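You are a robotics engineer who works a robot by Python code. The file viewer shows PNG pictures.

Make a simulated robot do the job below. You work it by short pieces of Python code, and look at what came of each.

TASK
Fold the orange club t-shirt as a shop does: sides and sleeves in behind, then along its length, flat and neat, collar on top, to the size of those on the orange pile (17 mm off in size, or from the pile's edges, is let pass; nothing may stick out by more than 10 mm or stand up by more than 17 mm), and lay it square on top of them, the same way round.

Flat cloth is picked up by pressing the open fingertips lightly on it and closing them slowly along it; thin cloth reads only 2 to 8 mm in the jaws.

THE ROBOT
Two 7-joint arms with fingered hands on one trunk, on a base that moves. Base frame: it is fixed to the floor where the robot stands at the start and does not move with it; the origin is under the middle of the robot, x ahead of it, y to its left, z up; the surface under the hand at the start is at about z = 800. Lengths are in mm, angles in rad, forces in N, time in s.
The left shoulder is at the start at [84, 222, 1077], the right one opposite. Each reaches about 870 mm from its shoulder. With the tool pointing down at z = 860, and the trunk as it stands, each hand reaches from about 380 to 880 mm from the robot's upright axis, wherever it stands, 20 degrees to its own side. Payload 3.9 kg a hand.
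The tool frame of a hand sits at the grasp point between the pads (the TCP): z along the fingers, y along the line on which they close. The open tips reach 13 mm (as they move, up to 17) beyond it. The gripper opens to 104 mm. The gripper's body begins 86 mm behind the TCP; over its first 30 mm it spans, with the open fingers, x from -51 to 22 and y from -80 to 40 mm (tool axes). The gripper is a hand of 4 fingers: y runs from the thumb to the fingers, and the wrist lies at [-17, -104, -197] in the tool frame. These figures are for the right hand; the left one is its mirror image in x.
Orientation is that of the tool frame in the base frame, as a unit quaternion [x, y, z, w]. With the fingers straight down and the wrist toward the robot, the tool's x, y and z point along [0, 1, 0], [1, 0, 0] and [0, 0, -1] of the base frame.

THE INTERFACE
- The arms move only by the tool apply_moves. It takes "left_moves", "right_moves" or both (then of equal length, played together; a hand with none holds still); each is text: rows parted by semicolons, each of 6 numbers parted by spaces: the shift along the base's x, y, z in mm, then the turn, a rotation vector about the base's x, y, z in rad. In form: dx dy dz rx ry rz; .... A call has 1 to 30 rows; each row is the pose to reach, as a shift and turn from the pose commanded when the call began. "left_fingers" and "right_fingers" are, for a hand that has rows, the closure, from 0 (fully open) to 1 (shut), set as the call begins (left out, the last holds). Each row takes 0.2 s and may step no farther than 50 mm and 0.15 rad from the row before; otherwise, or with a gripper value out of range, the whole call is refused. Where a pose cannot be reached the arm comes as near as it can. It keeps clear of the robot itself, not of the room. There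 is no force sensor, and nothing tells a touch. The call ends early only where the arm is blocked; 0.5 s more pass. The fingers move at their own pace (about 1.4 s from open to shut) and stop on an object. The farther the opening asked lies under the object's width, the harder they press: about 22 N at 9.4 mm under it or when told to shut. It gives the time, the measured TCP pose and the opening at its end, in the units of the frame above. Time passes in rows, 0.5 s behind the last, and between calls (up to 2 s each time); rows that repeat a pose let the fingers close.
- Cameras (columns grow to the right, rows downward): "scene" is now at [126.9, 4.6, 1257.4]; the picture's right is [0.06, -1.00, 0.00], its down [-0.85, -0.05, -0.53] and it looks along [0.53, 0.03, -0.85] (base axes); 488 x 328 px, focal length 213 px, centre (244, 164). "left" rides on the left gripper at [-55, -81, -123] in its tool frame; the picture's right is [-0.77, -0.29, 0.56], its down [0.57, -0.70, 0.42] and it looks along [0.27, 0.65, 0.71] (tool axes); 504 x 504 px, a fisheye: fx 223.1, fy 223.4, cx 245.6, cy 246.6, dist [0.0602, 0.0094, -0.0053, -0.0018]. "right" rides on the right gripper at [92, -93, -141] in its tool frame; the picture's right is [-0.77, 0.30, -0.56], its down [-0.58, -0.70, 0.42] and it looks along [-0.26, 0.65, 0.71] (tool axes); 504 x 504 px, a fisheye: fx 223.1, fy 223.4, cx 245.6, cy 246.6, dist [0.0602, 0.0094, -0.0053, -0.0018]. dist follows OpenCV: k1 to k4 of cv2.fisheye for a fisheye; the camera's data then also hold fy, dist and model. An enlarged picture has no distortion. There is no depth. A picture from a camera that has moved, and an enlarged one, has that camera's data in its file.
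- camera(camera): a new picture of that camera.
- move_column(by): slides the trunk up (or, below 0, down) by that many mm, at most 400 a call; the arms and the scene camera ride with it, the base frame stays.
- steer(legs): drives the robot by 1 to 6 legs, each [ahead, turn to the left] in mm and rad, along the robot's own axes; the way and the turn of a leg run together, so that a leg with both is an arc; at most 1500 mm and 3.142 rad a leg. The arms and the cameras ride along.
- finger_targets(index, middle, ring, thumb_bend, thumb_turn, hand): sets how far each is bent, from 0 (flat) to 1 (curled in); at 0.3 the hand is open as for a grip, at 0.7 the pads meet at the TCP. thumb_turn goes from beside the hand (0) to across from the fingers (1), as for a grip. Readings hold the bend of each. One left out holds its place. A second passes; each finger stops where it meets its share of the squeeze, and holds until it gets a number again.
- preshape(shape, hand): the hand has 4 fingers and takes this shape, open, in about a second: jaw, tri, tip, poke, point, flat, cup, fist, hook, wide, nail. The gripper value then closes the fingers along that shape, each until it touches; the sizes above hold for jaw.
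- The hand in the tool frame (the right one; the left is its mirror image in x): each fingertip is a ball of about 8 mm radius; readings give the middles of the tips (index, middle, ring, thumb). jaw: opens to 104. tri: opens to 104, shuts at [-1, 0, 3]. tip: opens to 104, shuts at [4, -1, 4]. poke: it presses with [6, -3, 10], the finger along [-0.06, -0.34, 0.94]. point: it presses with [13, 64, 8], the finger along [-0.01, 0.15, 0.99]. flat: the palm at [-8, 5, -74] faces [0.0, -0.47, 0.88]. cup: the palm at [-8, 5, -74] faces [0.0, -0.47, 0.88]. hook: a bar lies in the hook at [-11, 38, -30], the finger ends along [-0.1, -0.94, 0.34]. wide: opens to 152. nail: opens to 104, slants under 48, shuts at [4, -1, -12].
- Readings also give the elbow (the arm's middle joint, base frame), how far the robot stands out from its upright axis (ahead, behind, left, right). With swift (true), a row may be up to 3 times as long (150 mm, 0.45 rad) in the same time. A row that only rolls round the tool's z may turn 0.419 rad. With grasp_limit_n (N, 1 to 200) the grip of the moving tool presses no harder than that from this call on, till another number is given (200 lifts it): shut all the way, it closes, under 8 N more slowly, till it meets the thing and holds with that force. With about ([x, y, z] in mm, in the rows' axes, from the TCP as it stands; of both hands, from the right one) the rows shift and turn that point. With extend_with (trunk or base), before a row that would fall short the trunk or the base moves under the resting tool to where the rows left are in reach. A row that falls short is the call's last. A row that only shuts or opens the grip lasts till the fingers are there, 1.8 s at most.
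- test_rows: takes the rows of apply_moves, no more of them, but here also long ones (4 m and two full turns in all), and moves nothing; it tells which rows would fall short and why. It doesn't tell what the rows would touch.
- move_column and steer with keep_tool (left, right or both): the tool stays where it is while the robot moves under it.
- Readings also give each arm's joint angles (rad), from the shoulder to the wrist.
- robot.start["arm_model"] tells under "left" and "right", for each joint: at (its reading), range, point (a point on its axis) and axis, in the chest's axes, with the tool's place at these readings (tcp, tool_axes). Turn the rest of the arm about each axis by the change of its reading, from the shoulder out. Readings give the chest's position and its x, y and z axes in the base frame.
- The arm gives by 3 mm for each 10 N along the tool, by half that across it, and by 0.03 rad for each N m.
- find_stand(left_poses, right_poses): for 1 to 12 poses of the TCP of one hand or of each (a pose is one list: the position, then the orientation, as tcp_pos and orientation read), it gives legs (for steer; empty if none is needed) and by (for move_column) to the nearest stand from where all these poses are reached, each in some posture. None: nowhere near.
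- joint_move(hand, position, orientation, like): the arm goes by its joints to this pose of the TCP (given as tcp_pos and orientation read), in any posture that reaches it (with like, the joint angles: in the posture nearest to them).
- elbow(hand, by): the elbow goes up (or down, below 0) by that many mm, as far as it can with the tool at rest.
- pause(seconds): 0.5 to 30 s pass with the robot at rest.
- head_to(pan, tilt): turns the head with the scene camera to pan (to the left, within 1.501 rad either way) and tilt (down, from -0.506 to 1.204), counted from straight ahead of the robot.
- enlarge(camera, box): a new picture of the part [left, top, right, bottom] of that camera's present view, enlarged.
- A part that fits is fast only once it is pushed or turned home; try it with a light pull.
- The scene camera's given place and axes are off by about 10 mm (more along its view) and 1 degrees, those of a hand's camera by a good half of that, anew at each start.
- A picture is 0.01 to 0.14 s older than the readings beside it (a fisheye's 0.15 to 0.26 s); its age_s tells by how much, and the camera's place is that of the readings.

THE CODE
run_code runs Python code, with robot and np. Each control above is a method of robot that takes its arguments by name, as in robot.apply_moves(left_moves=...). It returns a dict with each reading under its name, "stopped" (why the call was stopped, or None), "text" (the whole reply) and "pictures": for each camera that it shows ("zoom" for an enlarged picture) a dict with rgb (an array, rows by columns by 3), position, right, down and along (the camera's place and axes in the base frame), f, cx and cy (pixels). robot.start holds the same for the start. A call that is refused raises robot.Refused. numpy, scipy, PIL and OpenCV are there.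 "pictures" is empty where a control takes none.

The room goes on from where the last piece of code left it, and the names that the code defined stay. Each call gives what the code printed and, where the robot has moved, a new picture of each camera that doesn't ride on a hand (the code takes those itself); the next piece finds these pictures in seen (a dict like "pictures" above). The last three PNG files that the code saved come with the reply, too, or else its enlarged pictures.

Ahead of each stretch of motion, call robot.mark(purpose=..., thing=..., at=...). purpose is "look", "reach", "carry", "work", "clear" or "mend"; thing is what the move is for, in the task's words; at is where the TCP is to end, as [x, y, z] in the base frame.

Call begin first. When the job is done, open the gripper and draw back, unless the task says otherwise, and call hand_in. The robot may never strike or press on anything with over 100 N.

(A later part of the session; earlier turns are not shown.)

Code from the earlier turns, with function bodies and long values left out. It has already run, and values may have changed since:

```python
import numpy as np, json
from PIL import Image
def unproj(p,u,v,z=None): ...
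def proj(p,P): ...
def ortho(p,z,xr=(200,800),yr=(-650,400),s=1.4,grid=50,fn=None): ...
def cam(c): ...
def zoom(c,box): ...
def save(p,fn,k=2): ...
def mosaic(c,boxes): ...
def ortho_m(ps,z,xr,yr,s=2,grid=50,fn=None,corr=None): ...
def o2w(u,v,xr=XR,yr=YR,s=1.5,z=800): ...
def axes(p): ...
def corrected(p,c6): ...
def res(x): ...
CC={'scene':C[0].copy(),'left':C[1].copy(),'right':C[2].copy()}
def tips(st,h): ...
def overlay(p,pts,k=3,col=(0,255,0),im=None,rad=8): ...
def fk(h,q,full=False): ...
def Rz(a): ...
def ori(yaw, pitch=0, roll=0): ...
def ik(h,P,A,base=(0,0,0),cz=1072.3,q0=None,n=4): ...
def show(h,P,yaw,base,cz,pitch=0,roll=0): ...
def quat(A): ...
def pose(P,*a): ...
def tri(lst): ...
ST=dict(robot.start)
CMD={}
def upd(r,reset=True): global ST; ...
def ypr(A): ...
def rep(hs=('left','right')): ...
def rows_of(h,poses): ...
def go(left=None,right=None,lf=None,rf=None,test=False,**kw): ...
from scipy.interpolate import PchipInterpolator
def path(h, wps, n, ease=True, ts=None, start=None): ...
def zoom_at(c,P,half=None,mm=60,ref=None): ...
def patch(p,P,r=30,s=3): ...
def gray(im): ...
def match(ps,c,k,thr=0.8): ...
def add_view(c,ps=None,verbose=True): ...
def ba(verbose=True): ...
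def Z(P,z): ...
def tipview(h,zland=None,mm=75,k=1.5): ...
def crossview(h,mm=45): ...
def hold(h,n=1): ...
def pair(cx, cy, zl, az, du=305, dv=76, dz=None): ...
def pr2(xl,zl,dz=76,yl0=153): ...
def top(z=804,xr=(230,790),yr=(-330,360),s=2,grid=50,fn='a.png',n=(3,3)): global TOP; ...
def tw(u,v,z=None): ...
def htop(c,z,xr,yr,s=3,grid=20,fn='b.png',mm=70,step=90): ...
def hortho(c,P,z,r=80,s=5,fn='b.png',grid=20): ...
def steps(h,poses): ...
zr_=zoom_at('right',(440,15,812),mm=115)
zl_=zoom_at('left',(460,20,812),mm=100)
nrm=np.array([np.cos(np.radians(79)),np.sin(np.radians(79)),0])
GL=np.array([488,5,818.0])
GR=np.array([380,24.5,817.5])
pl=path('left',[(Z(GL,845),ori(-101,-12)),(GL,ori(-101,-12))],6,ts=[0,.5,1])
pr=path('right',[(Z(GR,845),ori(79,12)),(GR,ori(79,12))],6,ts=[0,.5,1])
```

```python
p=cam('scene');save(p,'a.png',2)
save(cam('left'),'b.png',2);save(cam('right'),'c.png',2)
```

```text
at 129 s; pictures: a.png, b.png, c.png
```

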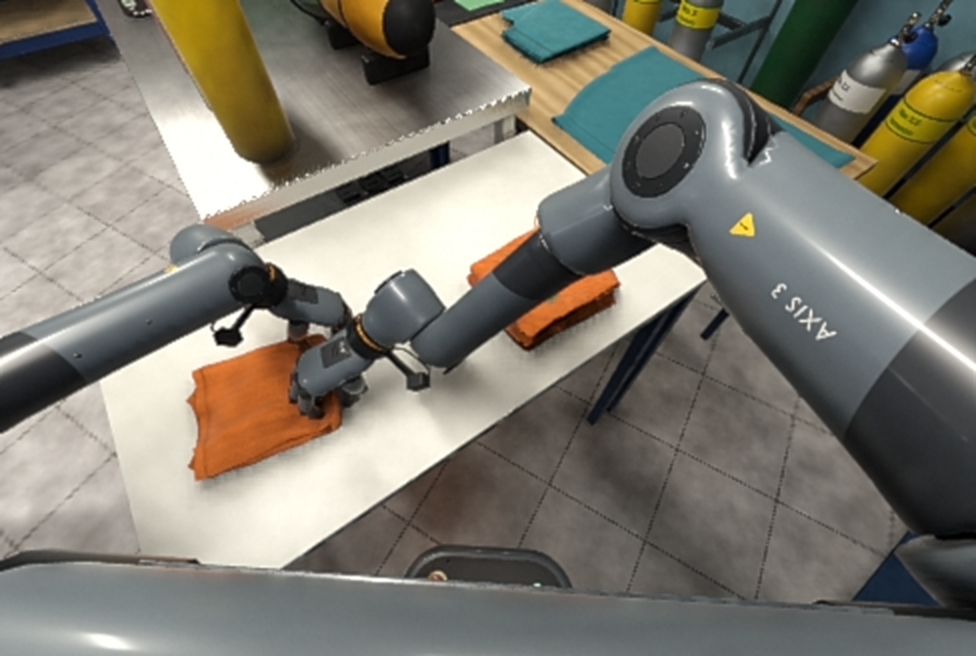

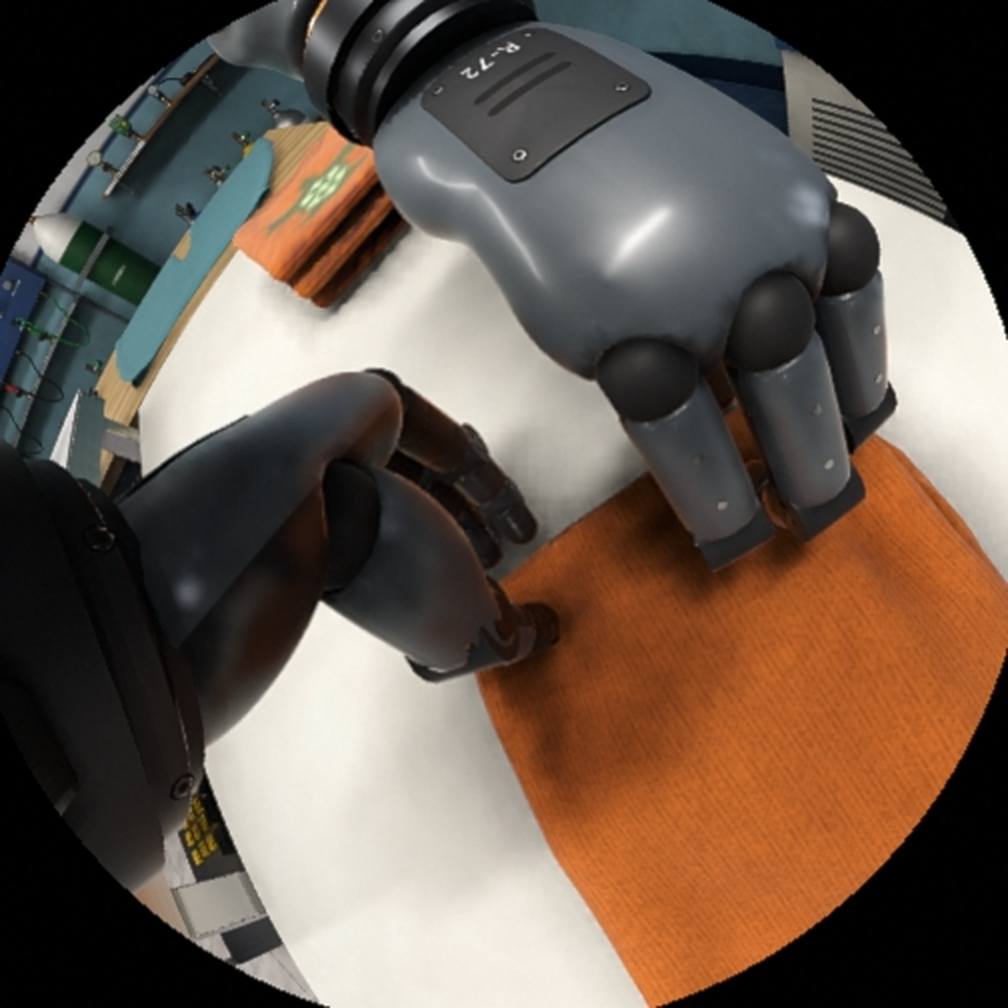

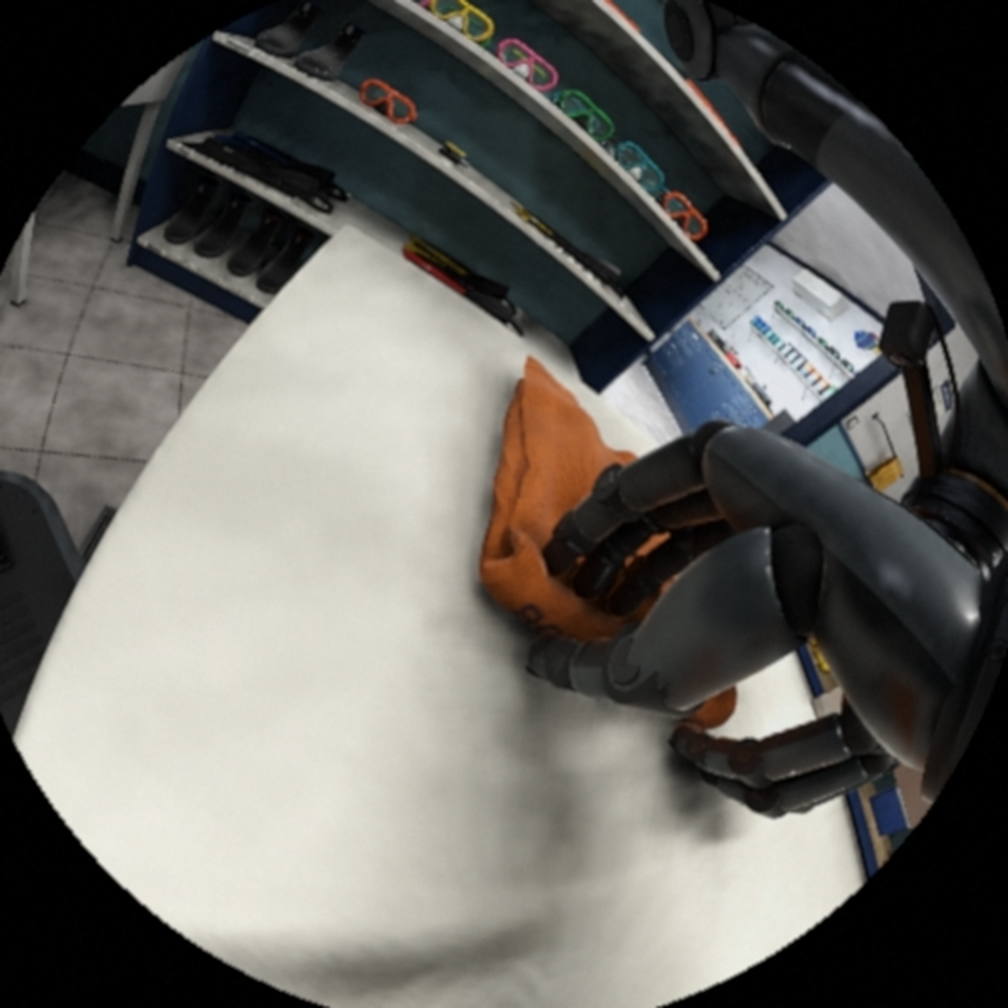

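```python
robot.mark(purpose='reach',thing='orange club t-shirt (fold edge)',at=[float(v) for v in GR+8*nrm])
L=[(GL+nrm*d+np.array([0,0,-dz]),ori(-101,-12)) for d,dz in[(3,.5),(6,1),(8,1),(8,1),(8,1),(8,1)]]
R=[(GR+nrm*d+np.array([0,0,-dz]),ori(79,12)) for d,dz in[(3,.5),(6,1),(8,1),(8,1),(8,1),(8,1)]]
r=go(L,R,lf=1,rf=1,grasp_limit_n=7);rep()
from PIL import Image
Image.fromarray(np.hstack([np.array(tipview('left',mm=60)),np.array(tipview('right',mm=60))])).save('a.png')
save(crossview('left',60),'b.png',1.5);save(crossview('right',60),'c.png',1.5)
```

```text
t 130.7 stopped None base [-51.4, 14.9, -0.586] chest [-53.0, 14.9, 1241.1]
left [488.8, 12.2, 819.2] ypr [-100.8  -12.2   -0. ] d [-0.7 -0.7  2.2] w 0.0 q [0.176, 1.208, -0.579, 1.972, 1.339, -1.005, -0.635] elb [325.1, 347.8, 1130.9]
   tips [[-6.9, 4.8, 4.0], [11.7, 4.8, 3.8], [28.5, 0.8, 1.1], [-0.2, -14.8, 4.0]] z [814.3 814.5 818.  818.4]
right [380.8, 33.6, 819.4] ypr [79.  12.3  0. ] d [-0.7  1.2  2.9] w 0.0 q [1.655, 0.01, -2.239, 1.405, 0.864, 0.353, 0.656] elb [186.1, -279.9, 1235.9]
   tips [[7.6, 2.6, 4.1], [-10.6, 5.3, 4.5], [-30.3, 1.4, 1.0], [-1.3, -15.9, 3.5]] z [816.  816.1 818.7 812.6]
at 131 s; pictures: scene, a.png, b.png, c.png
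```

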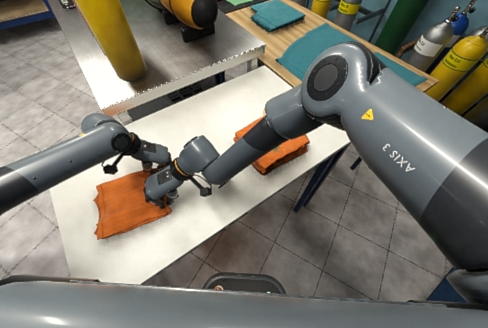

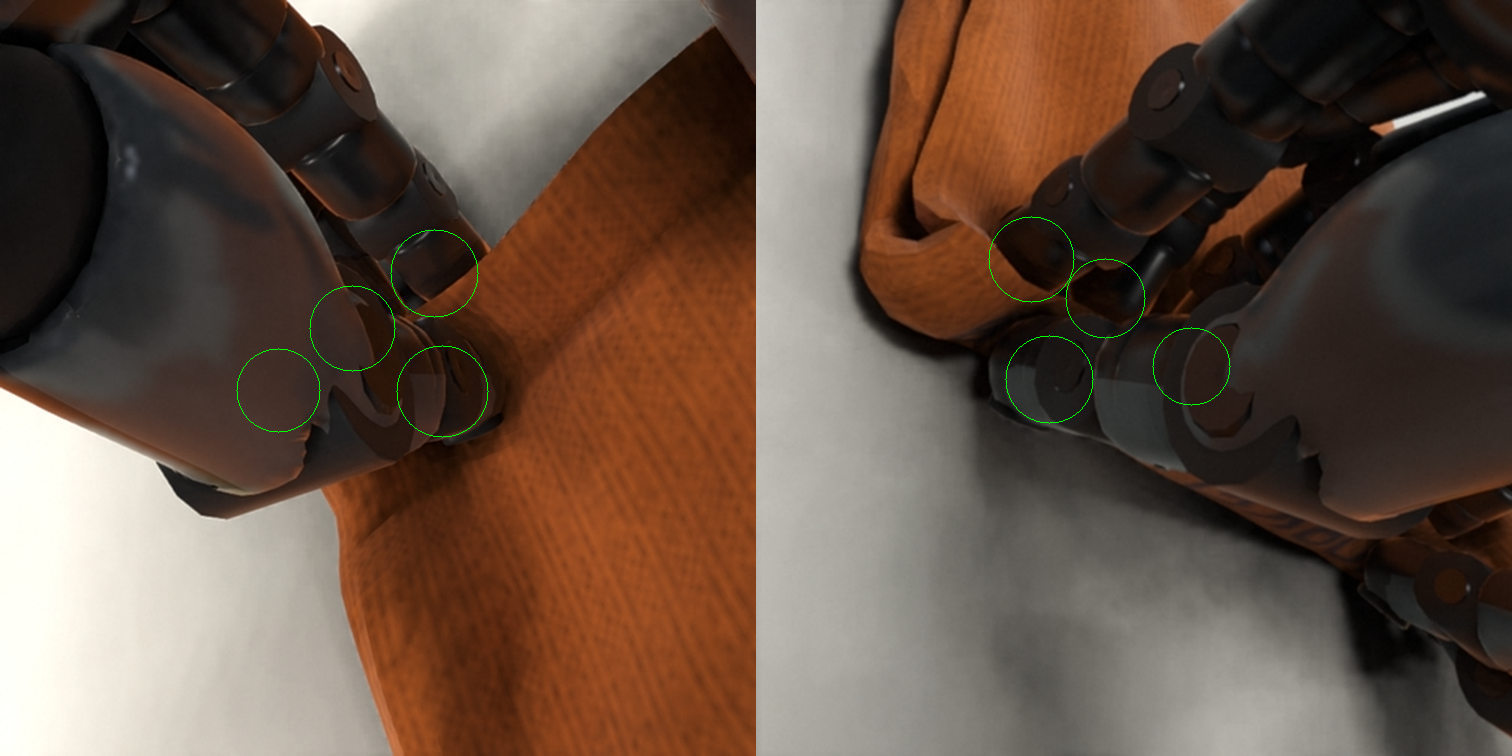

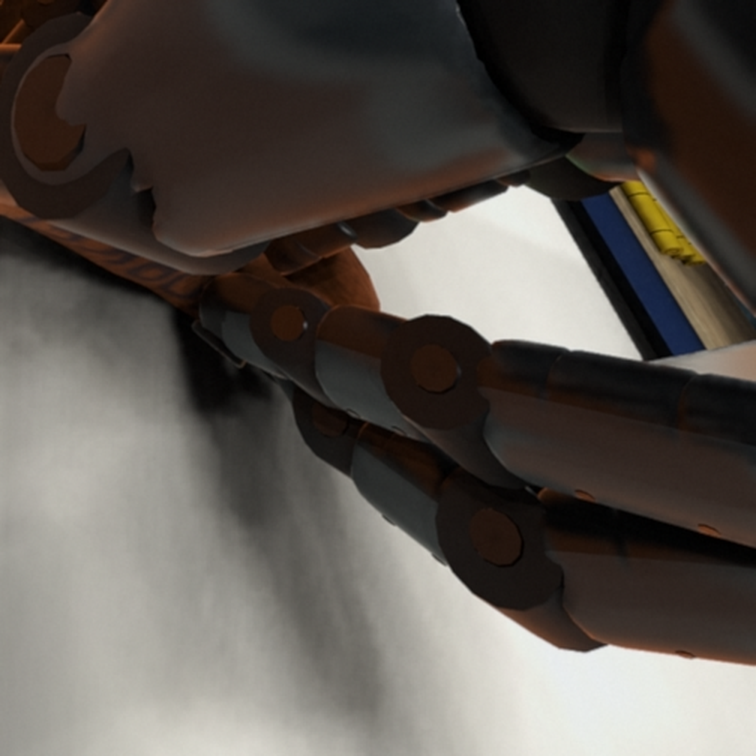

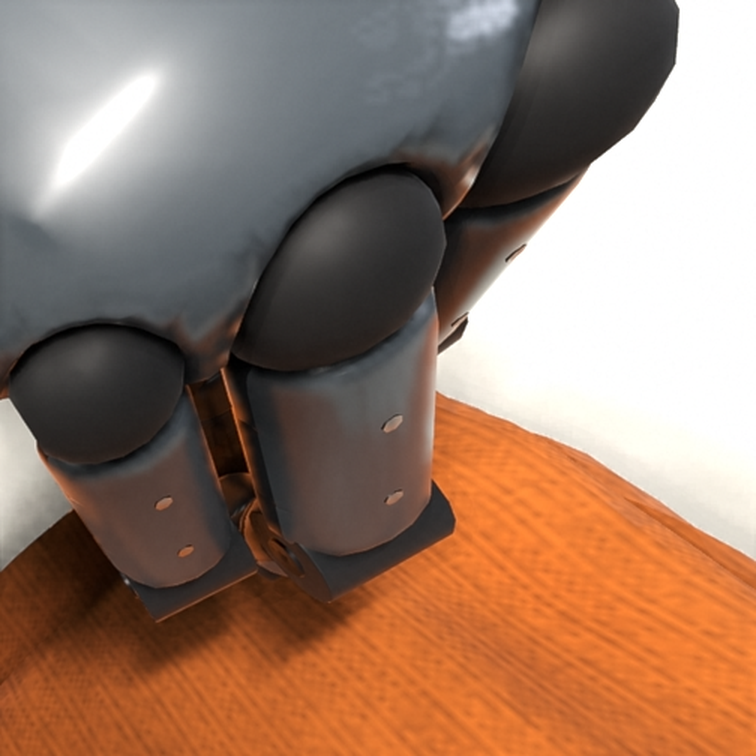

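```python
PL0=CMD['left'][0].copy();PR0=CMD['right'][0].copy()
robot.mark(purpose='carry',thing='folded orange club t-shirt',at=[360,-520,1090])
L=path('left',[(PL0+nrm*12+[0,0,65],ori(-101,-8))],6)
R=path('right',[(PR0+nrm*12+[0,0,65],ori(79,8))],6)
L=hold('left',1)+L;R=hold('right',1)+R
r=go(L,R,grasp_limit_n=14);rep()
Image.fromarray(np.hstack([np.array(tipview('left',mm=90)),np.array(tipview('right',mm=90))])).save('a.png')
save(cam('right'),'b.png',2);save(zoom_at('scene',(440,80,840),mm=150),'c.png',2)
```

```text
t 132.6 stopped None base [-51.4, 14.9, -0.584] chest [-52.1, 15.3, 1241.0]
left [492.0, 25.1, 882.3] ypr [-100.7   -8.     0.2] d [0.2 0.5 0.3] w 0.0 q [0.084, 1.363, -0.387, 2.079, 1.55, -0.998, -0.681] elb [318.1, 373.0, 1173.0]
   tips [[-6.9, 6.2, 4.3], [10.8, 5.0, 4.6], [28.5, 0.8, 1.1], [0.1, -11.9, 4.6]] z [877.2 877.1 881.2 879.4]
right [384.3, 44.7, 881.7] ypr [79.   8.1 -0. ] d [0.5 0.6 0.2] w 0.0 q [1.892, 0.028, -2.206, 1.531, 0.867, 0.326, 0.819] elb [188.0, -262.1, 1302.9]
   tips [[6.6, 3.8, 4.1], [-10.6, 5.3, 4.5], [-30.3, 1.4, 1.0], [-0.7, -14.1, 4.3]] z [878.2 878.  880.9 875.5]
at 133 s; pictures: scene, a.png, b.png, c.png
```

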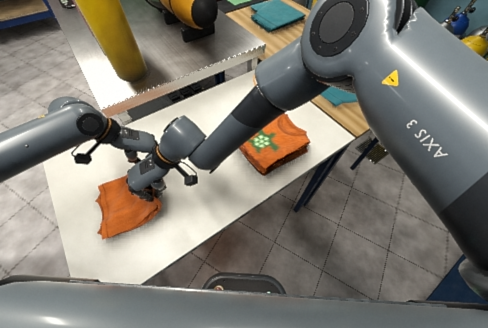

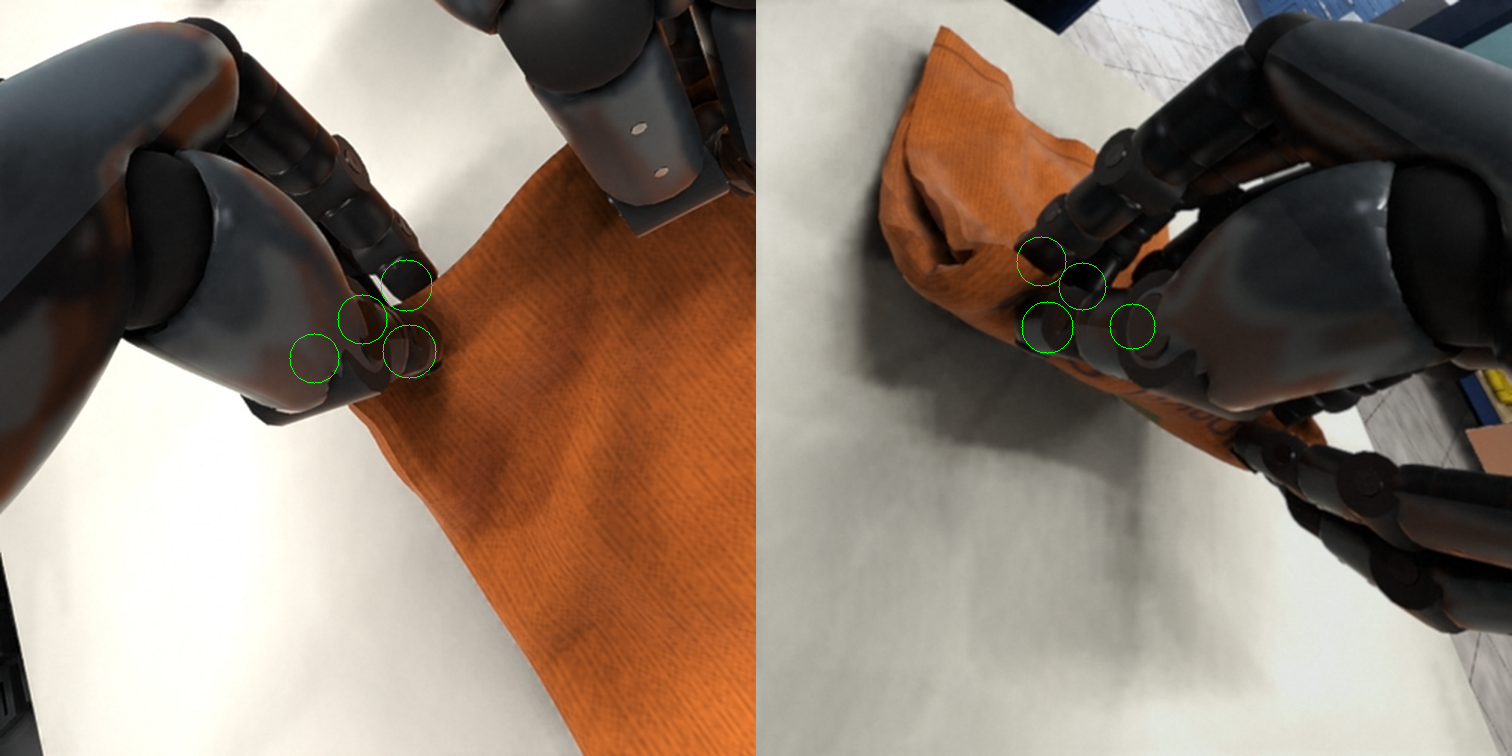

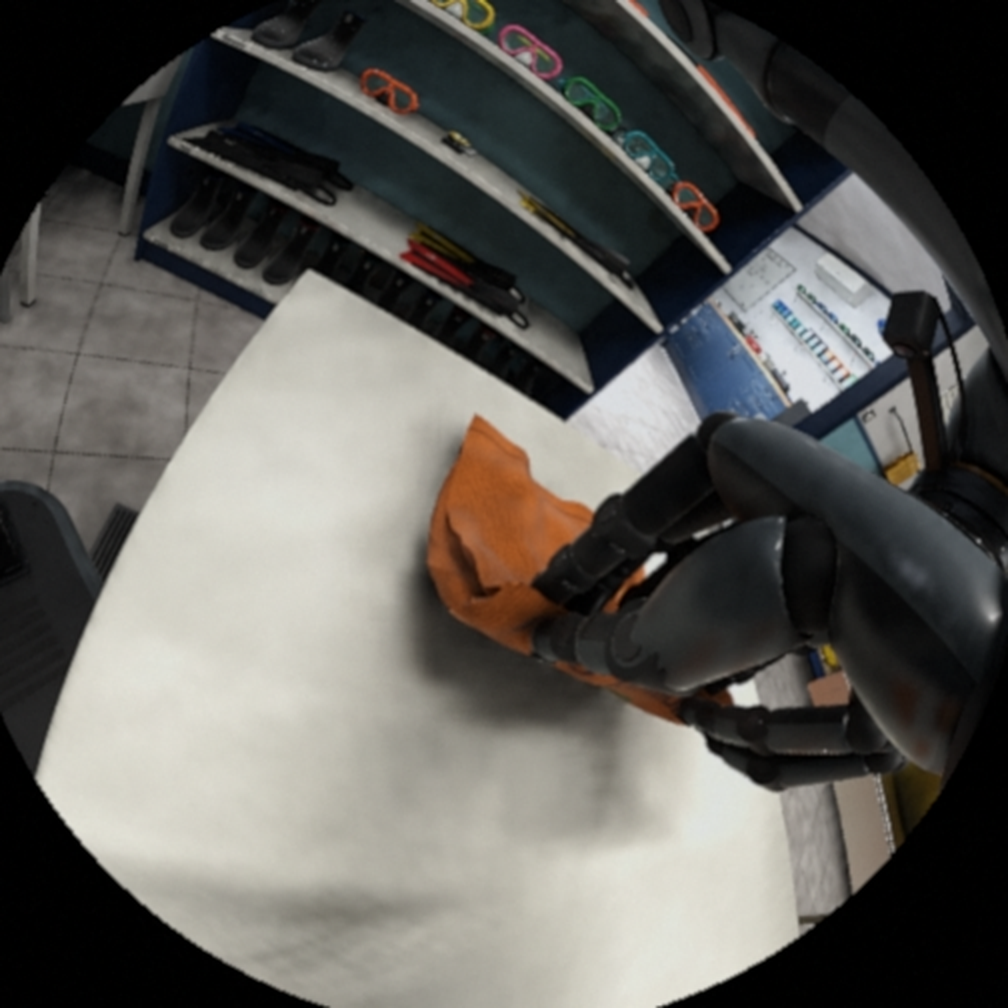

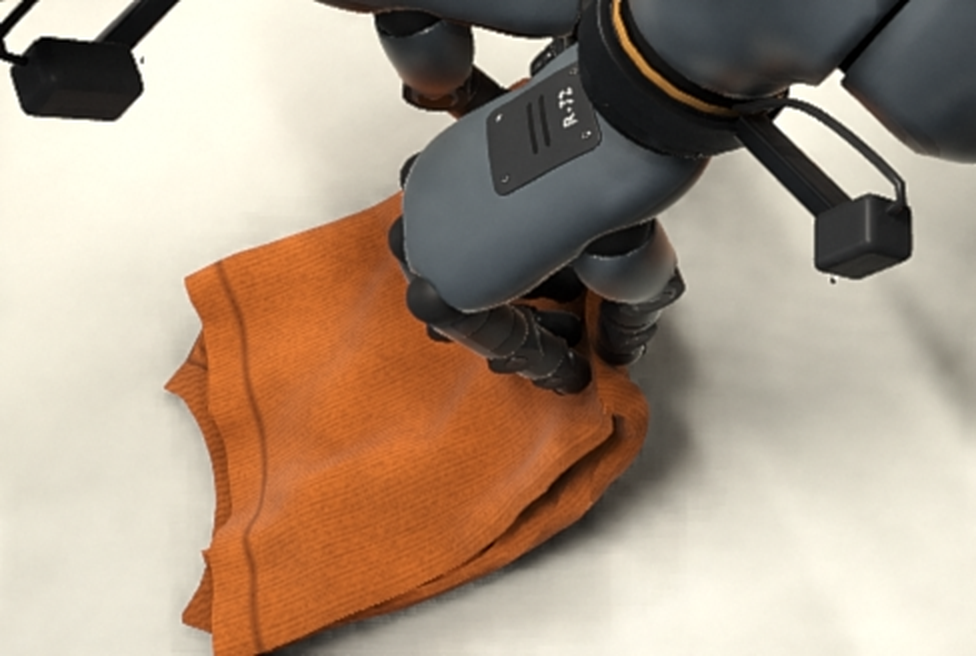

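```python
C0=(CMD['left'][0]+CMD['right'][0])/2;dv=(CMD['left'][0]-CMD['right'][0]);print(C0,dv,np.linalg.norm(dv),np.degrees(np.arctan2(dv[1],dv[0])))
HS=np.linalg.norm(dv[:2])/2; A0=np.degrees(np.arctan2(dv[1],dv[0]))
def pair(C,az,pitch,hs=None):
    # az: direction of package normal (toward +y), pitch>0: fingers toward -y
    hs=hs or HS
    a=np.radians(A0+az-79);u=np.array([np.cos(a),np.sin(a),0])
    C=np.array(C,float)
    return (C+hs*u,ori(az-180,pitch)),(C-hs*u,ori(az,-pitch))
def pairpath(wps,n,ease=True,start=None):
    W=np.array([start or PS]+wps,float)   # x,y,z,az,pitch
    d=np.maximum(np.linalg.norm(np.diff(W[:,:3],axis=0),axis=1)/50,np.radians(np.linalg.norm(np.diff(W[:,3:5],axis=0),axis=1))/0.15)+1e-6
    ts=np.concatenate([[0],np.cumsum(d)]);ts/=ts[-1]
    s=np.arange(1,n+1)/n
    if ease:
        k=np.arange(n)+.5; v=np.minimum(1,np.minimum(k,n-k)/max(1.0,min(3,n/4))); s=np.cumsum(v)/v.sum()
    Q=PchipInterpolator(ts,W)(np.clip(s,0,1))
    pp=[pair(q[:3],q[3],q[4]) for q in Q]
    return [p[0] for p in pp],[p[1] for p in pp]
PS=[*C0,79,-8]
wps=[[440,62,980,82,-4],[438,45,1070,86,0],[432,-60,1115,90,0],[424,-400,1115,94,0],[421,-530,1110,94,0]]
L,R=pairpath(wps,30)
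print(steps('left',L),steps('right',R))
t=go(L,R,test=True)
```

```text
[437.81617991  34.38254367 881.75      ] [108.  -19.5   0.5] 109.74743732771167 -10.23480276342321
(np.float64(32.7), 0.036) (np.float64(34.5), 0.036)
left hand would fall short: row 29, 30 (row 29: the arm is stretched; short by 16.0 mm and 0.0 rad; no clear posture reaches the last pose from here; it does with the base 100.0 mm ahead and 0.0 to the left; it does with the tool turned by [-0.349, -0.401, 0.0] rad about the base axes; with extend_with the robot looks for a place from which the rows are in reach)
right hand would fall short: row 29, 30 (row 29: joint 3 at its end (1 is at the shoulder); short by 8.0 mm and 0.0 rad; the last pose is in reach with the trunk moved by 50.0 mm; with extend_with the robot looks for a place from which the rows are in reach)
left fingertips at the last pose, as now bent (base frame): [[469.0, -532.0, 1106.0], [487.0, -530.0, 1105.0], [505.0, -524.0, 1109.0], [475.0, -514.0, 1106.0]]
right fingertips at the last pose, as now bent (base frame): [[359.0, -531.0, 1105.0], [377.0, -528.0, 1106.0], [396.0, -530.0, 1109.0], [368.0, -548.0, 1106.0]]
at 133 s; pictures: scene
```

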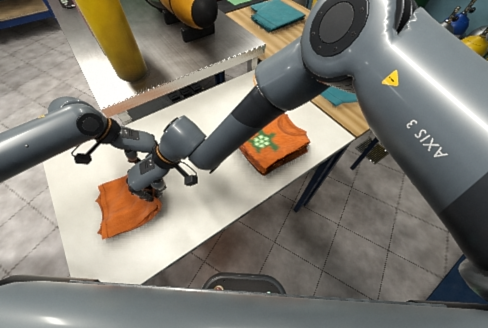

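```python
print({k:v for k,v in ST.items() if 'stand' in k or 'ahead' in k or 'out' in k})
for pit in (15,25):
    wps=[[440,62,980,82,-4],[438,45,1070,86,0],[432,-60,1115,90,3],[424,-400,1115,94,pit-5],[421,-525,1105,94,pit]]
    L,R=pairpath(wps,18)
    wp2=[[421,-525,1060,94,pit],[415,-440,1010,94,pit+5],[408,-350,945,94,35],[403,-280,880,94,40]]
    L2,R2=pairpath(wp2,12,start=wps[-1])
    t=robot.test_rows(left_moves=rows_of('left',L+L2),right_moves=rows_of('right',R+R2));print(pit,t['text'])
```

```text
{'stands out': [510.0, 240.0, 580.0, 300.0], "left joints allow a turn about the tool's z of": [2.443, -1.222], "right joints allow a turn about the tool's z of": [2.094, 0.0]}
15 every row is in reach
left fingertips at the last pose, as now bent (base frame): [[451.0, -283.0, 881.0], [469.0, -282.0, 880.0], [487.0, -275.0, 880.0], [457.0, -269.0, 869.0]]
right fingertips at the last pose, as now bent (base frame): [[341.0, -285.0, 873.0], [359.0, -282.0, 873.0], [378.0, -281.0, 878.0], [350.0, -298.0, 886.0]]
25 every row is in reach
left fingertips at the last pose, as now bent (base frame): [[451.0, -283.0, 881.0], [469.0, -282.0, 880.0], [487.0, -275.0, 880.0], [457.0, -269.0, 869.0]]
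right fingertips at the last pose, as now bent (base frame): [[341.0, -285.0, 873.0], [359.0, -282.0, 873.0], [378.0, -281.0, 878.0], [350.0, -298.0, 886.0]]
at 133 s; pictures: scene
```

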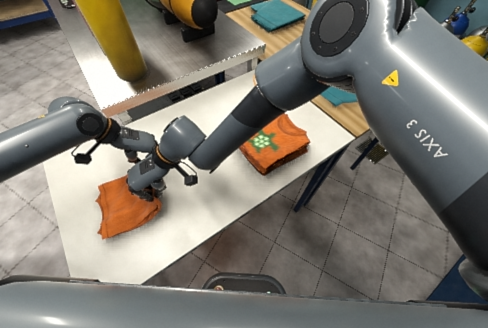

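```python
wps=[[440,62,980,82,-4],[438,50,1060,86,0],[434,-40,1112,90,2]]
L,R=pairpath(wps,14);print(steps('left',L),steps('right',R))
r=go(L,R);PS=wps[-1];rep()
save(cam('scene'),'a.png',2);save(cam('left'),'b.png',2);save(cam('right'),'c.png',2)
```

```text
(np.float64(28.4), 0.035) (np.float64(28.7), 0.035)
t 137.4 stopped None base [-51.4, 14.9, -0.584] chest [-51.5, 15.5, 1240.6]
left [489.4, -39.3, 1111.8] ypr [-90.2   1.8  -0.3] d [ 0.5 -0.  -0.2] w 0.0 q [-0.281, 2.122, 0.368, 2.115, 2.45, -0.742, -0.611] elb [300.1, 342.1, 1391.0]
   tips [[-6.9, 6.2, 4.3], [10.8, 5.0, 4.6], [28.5, 0.8, 1.1], [1.4, -11.7, 3.9]] z [1107.7 1107.3 1110.6 1107.5]
right [379.7, -40.4, 1111.6] ypr [89.9 -2.1 -0. ] d [ 0.6  0.3 -0.4] w 0.0 q [1.962, 0.482, -1.745, 1.449, -0.463, 0.951, 1.904] elb [134.0, -355.0, 1375.0]
   tips [[6.6, 3.8, 4.1], [-10.6, 5.3, 4.5], [-30.3, 1.4, 1.0], [0.6, -13.4, 3.9]] z [1107.4 1106.9 1110.6 1108.2]
at 138 s; pictures: scene, a.png, b.png, c.png
```

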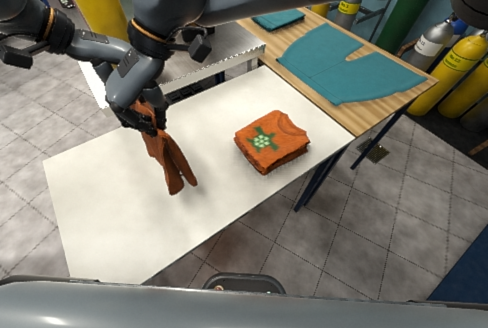

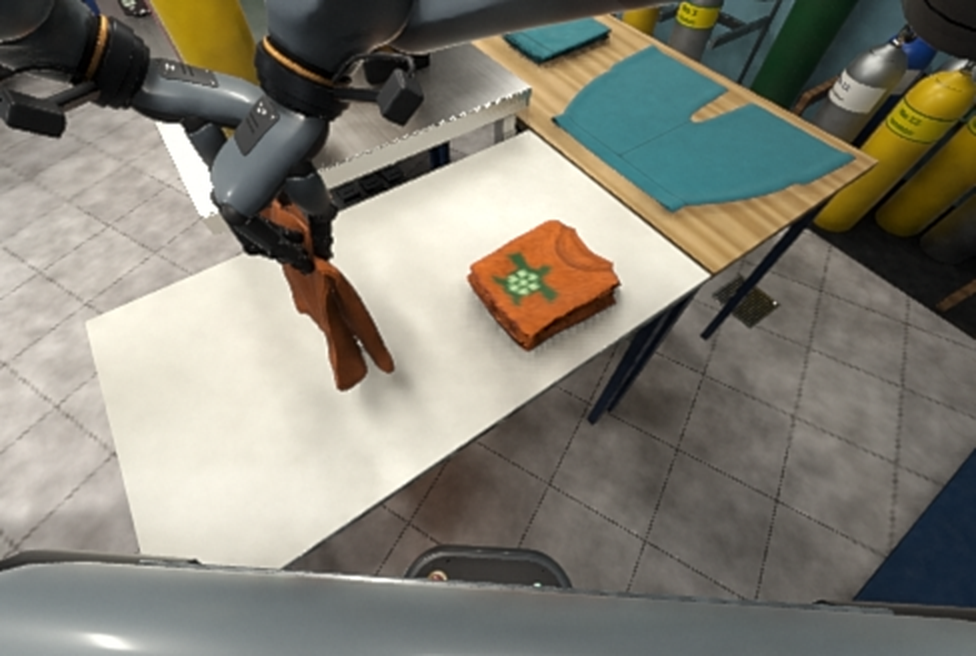

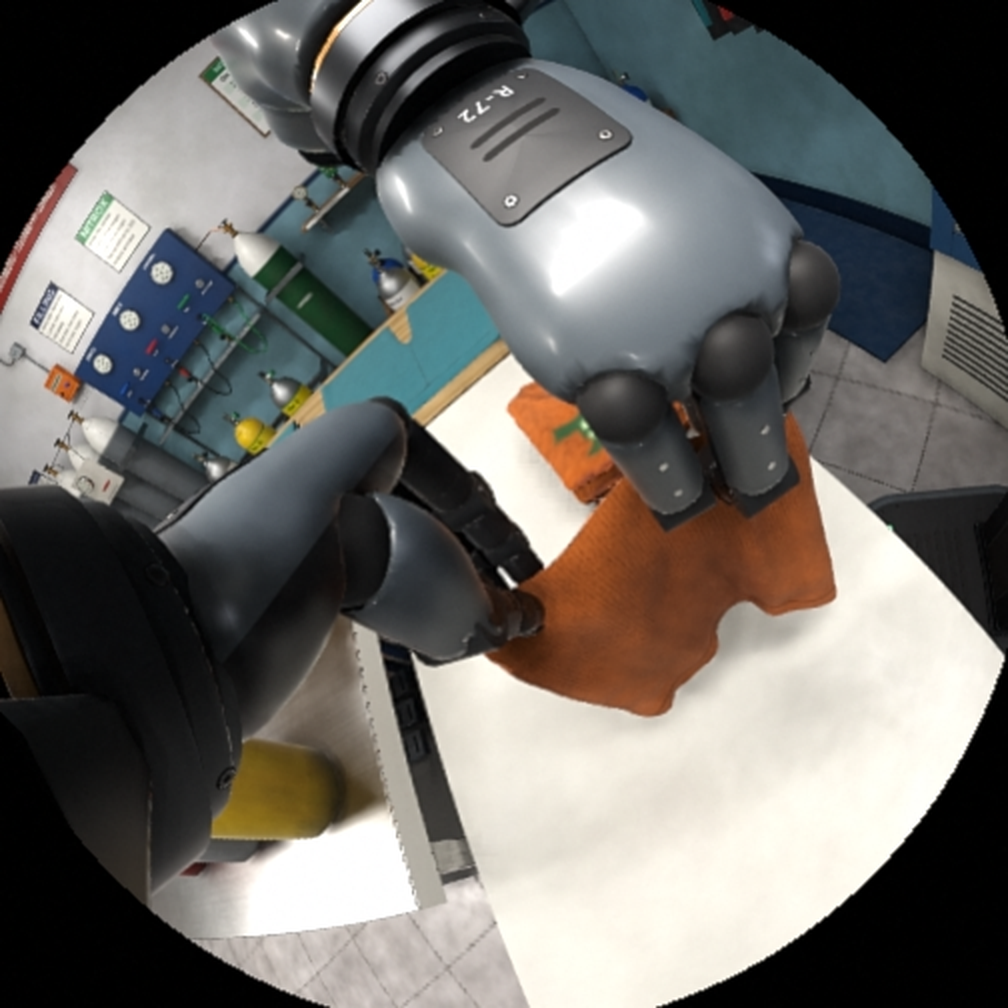

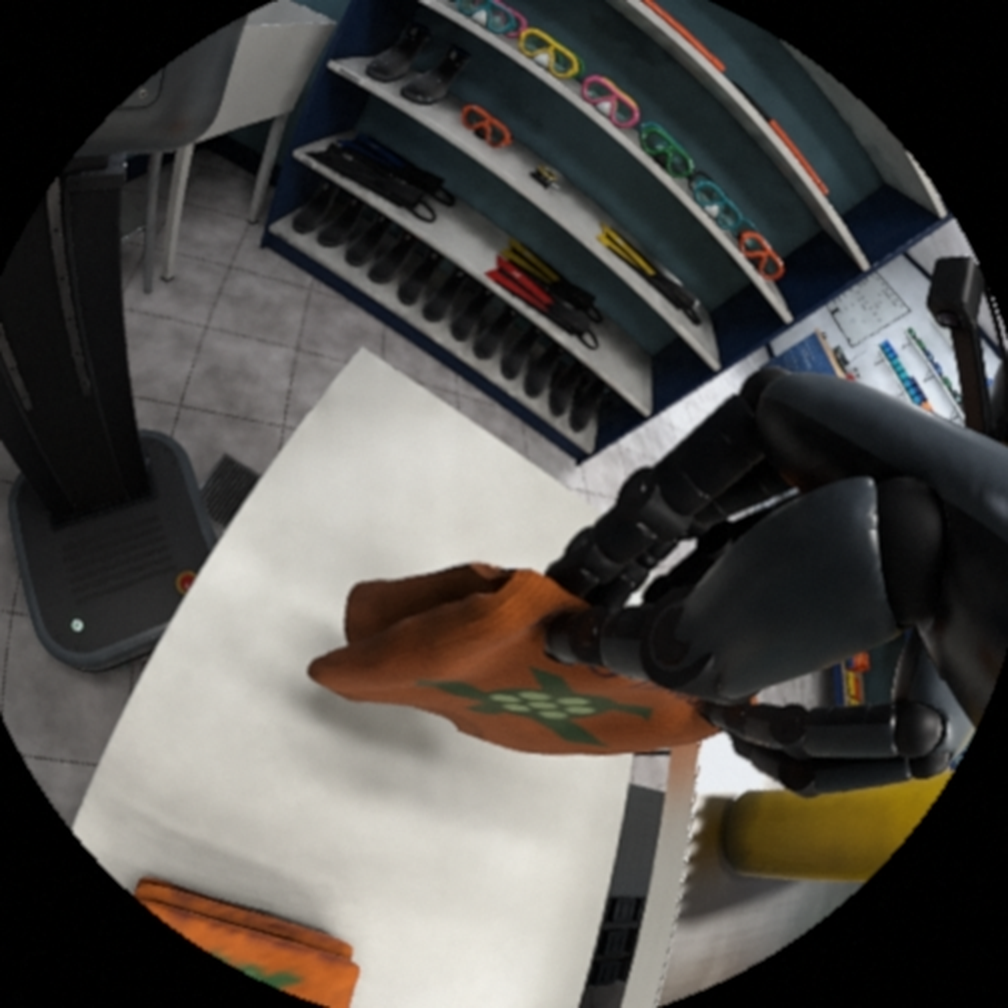

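```python
zs=zoom_at('scene',(430,-50,950),mm=130);zl=zoom_at('left',(430,-40,930),mm=150);zr=zoom_at('right',(420,-50,940),mm=150)
save(zs,'a.png',2);save(zl,'b.png',2);save(zr,'c.png',2)
```

```text
at 138 s; pictures: a.png, b.png, c.png
```

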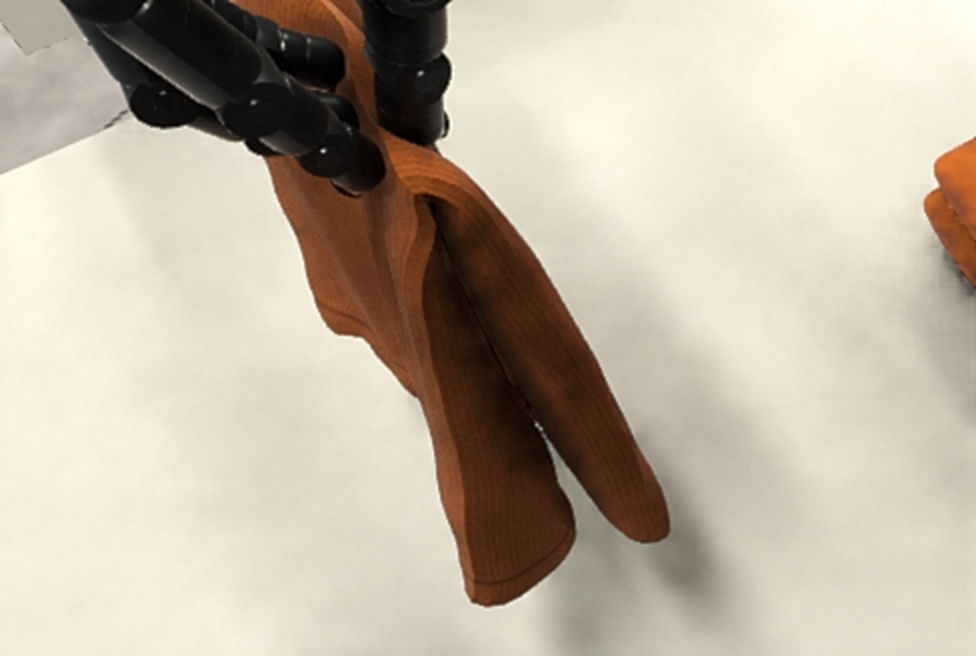

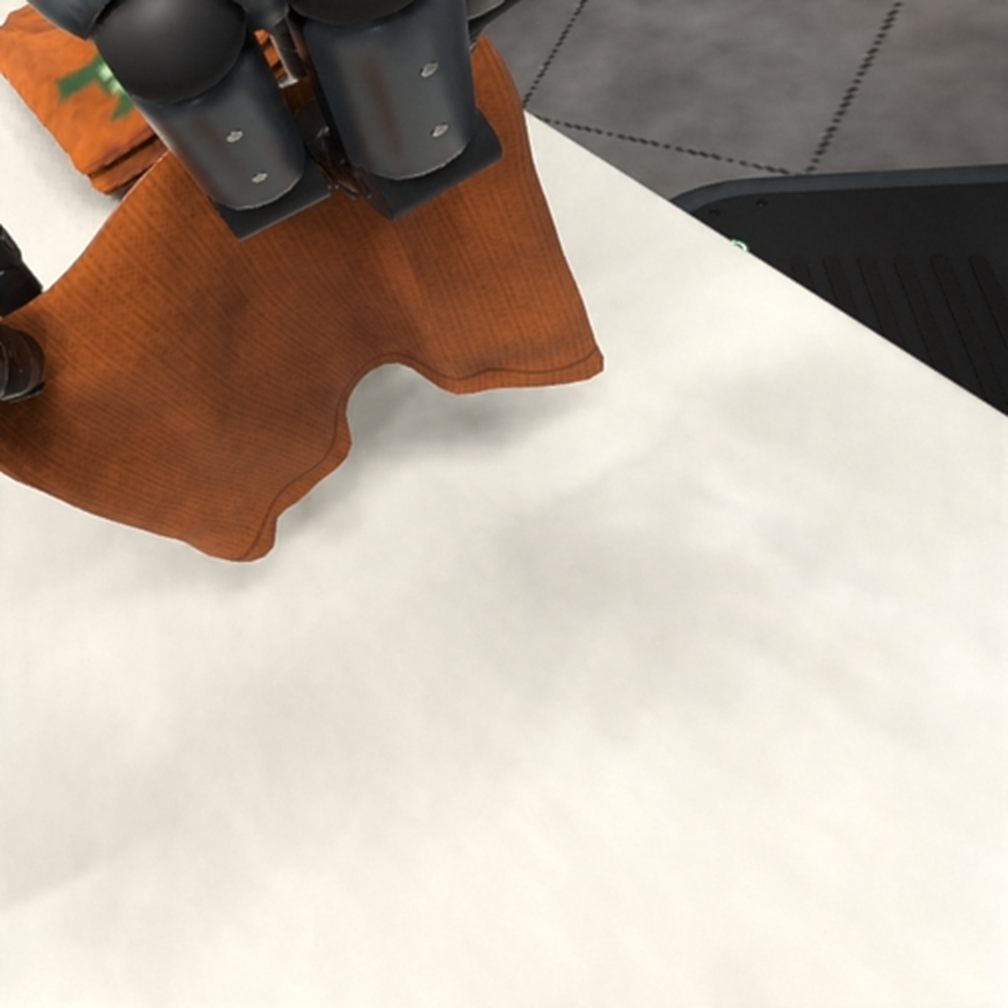

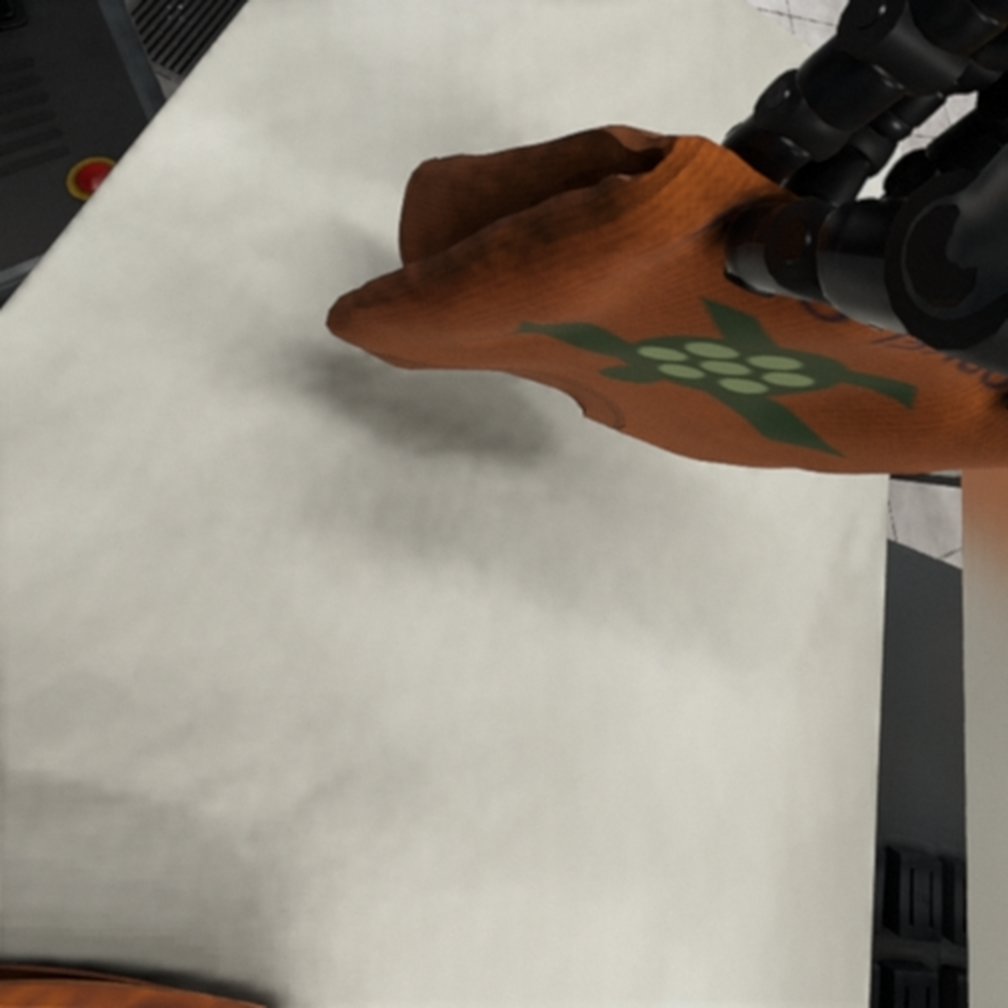

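```python
qs,ql,qr=corrected(zs,CC['scene']),corrected(zl,CC['left']),corrected(zr,CC['right'])
h=lambda u,v:(u/2-.5,v/2-.5)
print('hem near',tri([(qs,h(480,603)),(ql,h(603,368)),(qr,h(425,163))]))
print('shoulder near',tri([(qs,h(660,540)),(qr,h(328,322))]))
print('hem far',tri([(qs,h(335,333)),(ql,h(245,560))]))
print('hem flap',tri([(qs,h(575,535)),(qr,h(402,262))]))
print('apex near',tri([(qs,h(440,185)),(qr,h(690,140))]))
print(tips(ST,'left').round(1),tips(ST,'right').round(1))
im=top(z=853,xr=(270,570),yr=(-540,-220),s=3,grid=20,fn='a.png')
zp=zoom_at('scene',(412,-380,845),mm=130);save(zp,'b.png',2)
```

```text
hem near (array([343.21154955,  -3.91051733, 915.1633105 ]), [np.float64(2.129441805530438), np.float64(3.759798731899638), np.float64(5.557099061304951)])
shoulder near (array([338.9383695 , -72.00080098, 908.82021253]), [np.float64(0.6426340815775323), np.float64(0.6426340815775211)])
hem far (array([504.95135677,   2.95329323, 895.91904435]), [np.float64(4.04038690308044), np.float64(4.040386903080485)])
hem flap (array([349.18331936, -44.67358351, 923.15478925]), [np.float64(0.32263924377843417), np.float64(0.3226392437785486)])
apex near (array([ 342.59102354,  -55.06020122, 1124.95515151]), [np.float64(1.3513049305509257), np.float64(1.3513049305510159)])
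[[ 482.4  -45.6 1107.7]
 [ 500.2  -44.5 1107.3]
 [ 517.9  -40.3 1110.6]
 [ 490.8  -27.7 1107.5]] [[ 373.1  -36.7 1107.4]
 [ 390.3  -35.3 1106.9]
 [ 410.   -39.1 1110.6]
 [ 379.1  -53.9 1108.2]]
at 138 s; pictures: a.png, b.png
```

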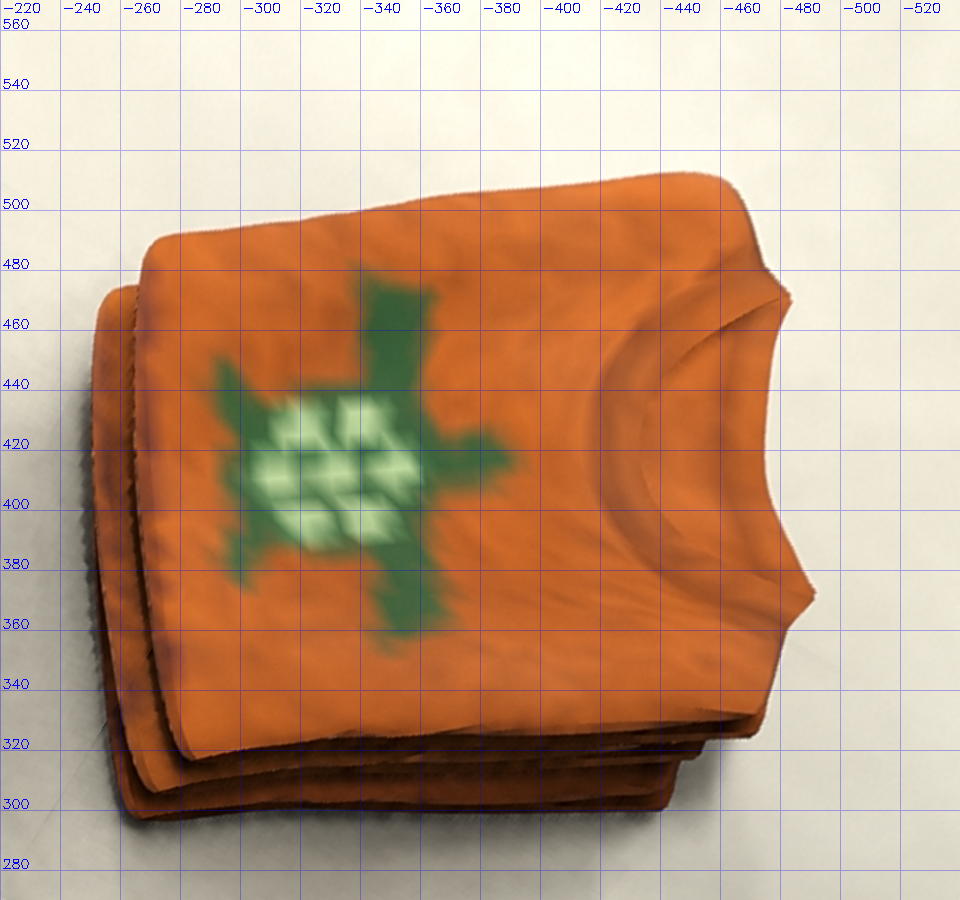

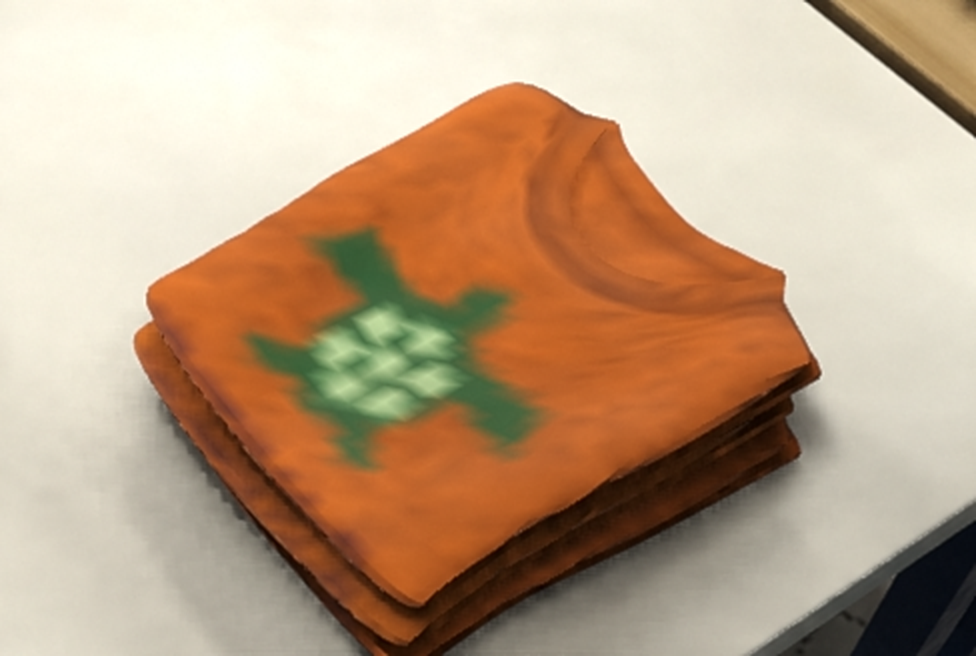

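```python
wps=[[427,-250,1112,93,7],[422,-470,1106,94,15],[422,-528,1085,94,18],[422,-532,1058,94,19]]
L,R=pairpath(wps,18);print(steps('left',L),steps('right',R))
t=robot.test_rows(left_moves=rows_of('left',L),right_moves=rows_of('right',R));print(t['text'][:300])
if 'every row' in t['text']:
    robot.mark(purpose='carry',thing='folded orange club t-shirt onto the orange pile',at=[float(v) for v in R[-1][0]])
    r=go(L,R);PS=wps[-1];rep()
    save(zoom_at('scene',(420,-480,930),mm=200),'a.png',2);save(cam('left'),'b.png',2);save(cam('right'),'c.png',2)
```

```text
(np.float64(39.9), 0.03) (np.float64(39.9), 0.03)
left hand would fall short: row 8, 9, 10, 11, 12, 13, 14, 15, 16, 17, 18 (row 8: joint 1, 2 at its end (1 is at the shoulder); short by 24.0 mm and 0.017 rad; another posture of the arm reaches the last pose; with extend_with the robot looks for a place from which the rows are in reach)
left fingert
at 138 s; pictures: scene
```

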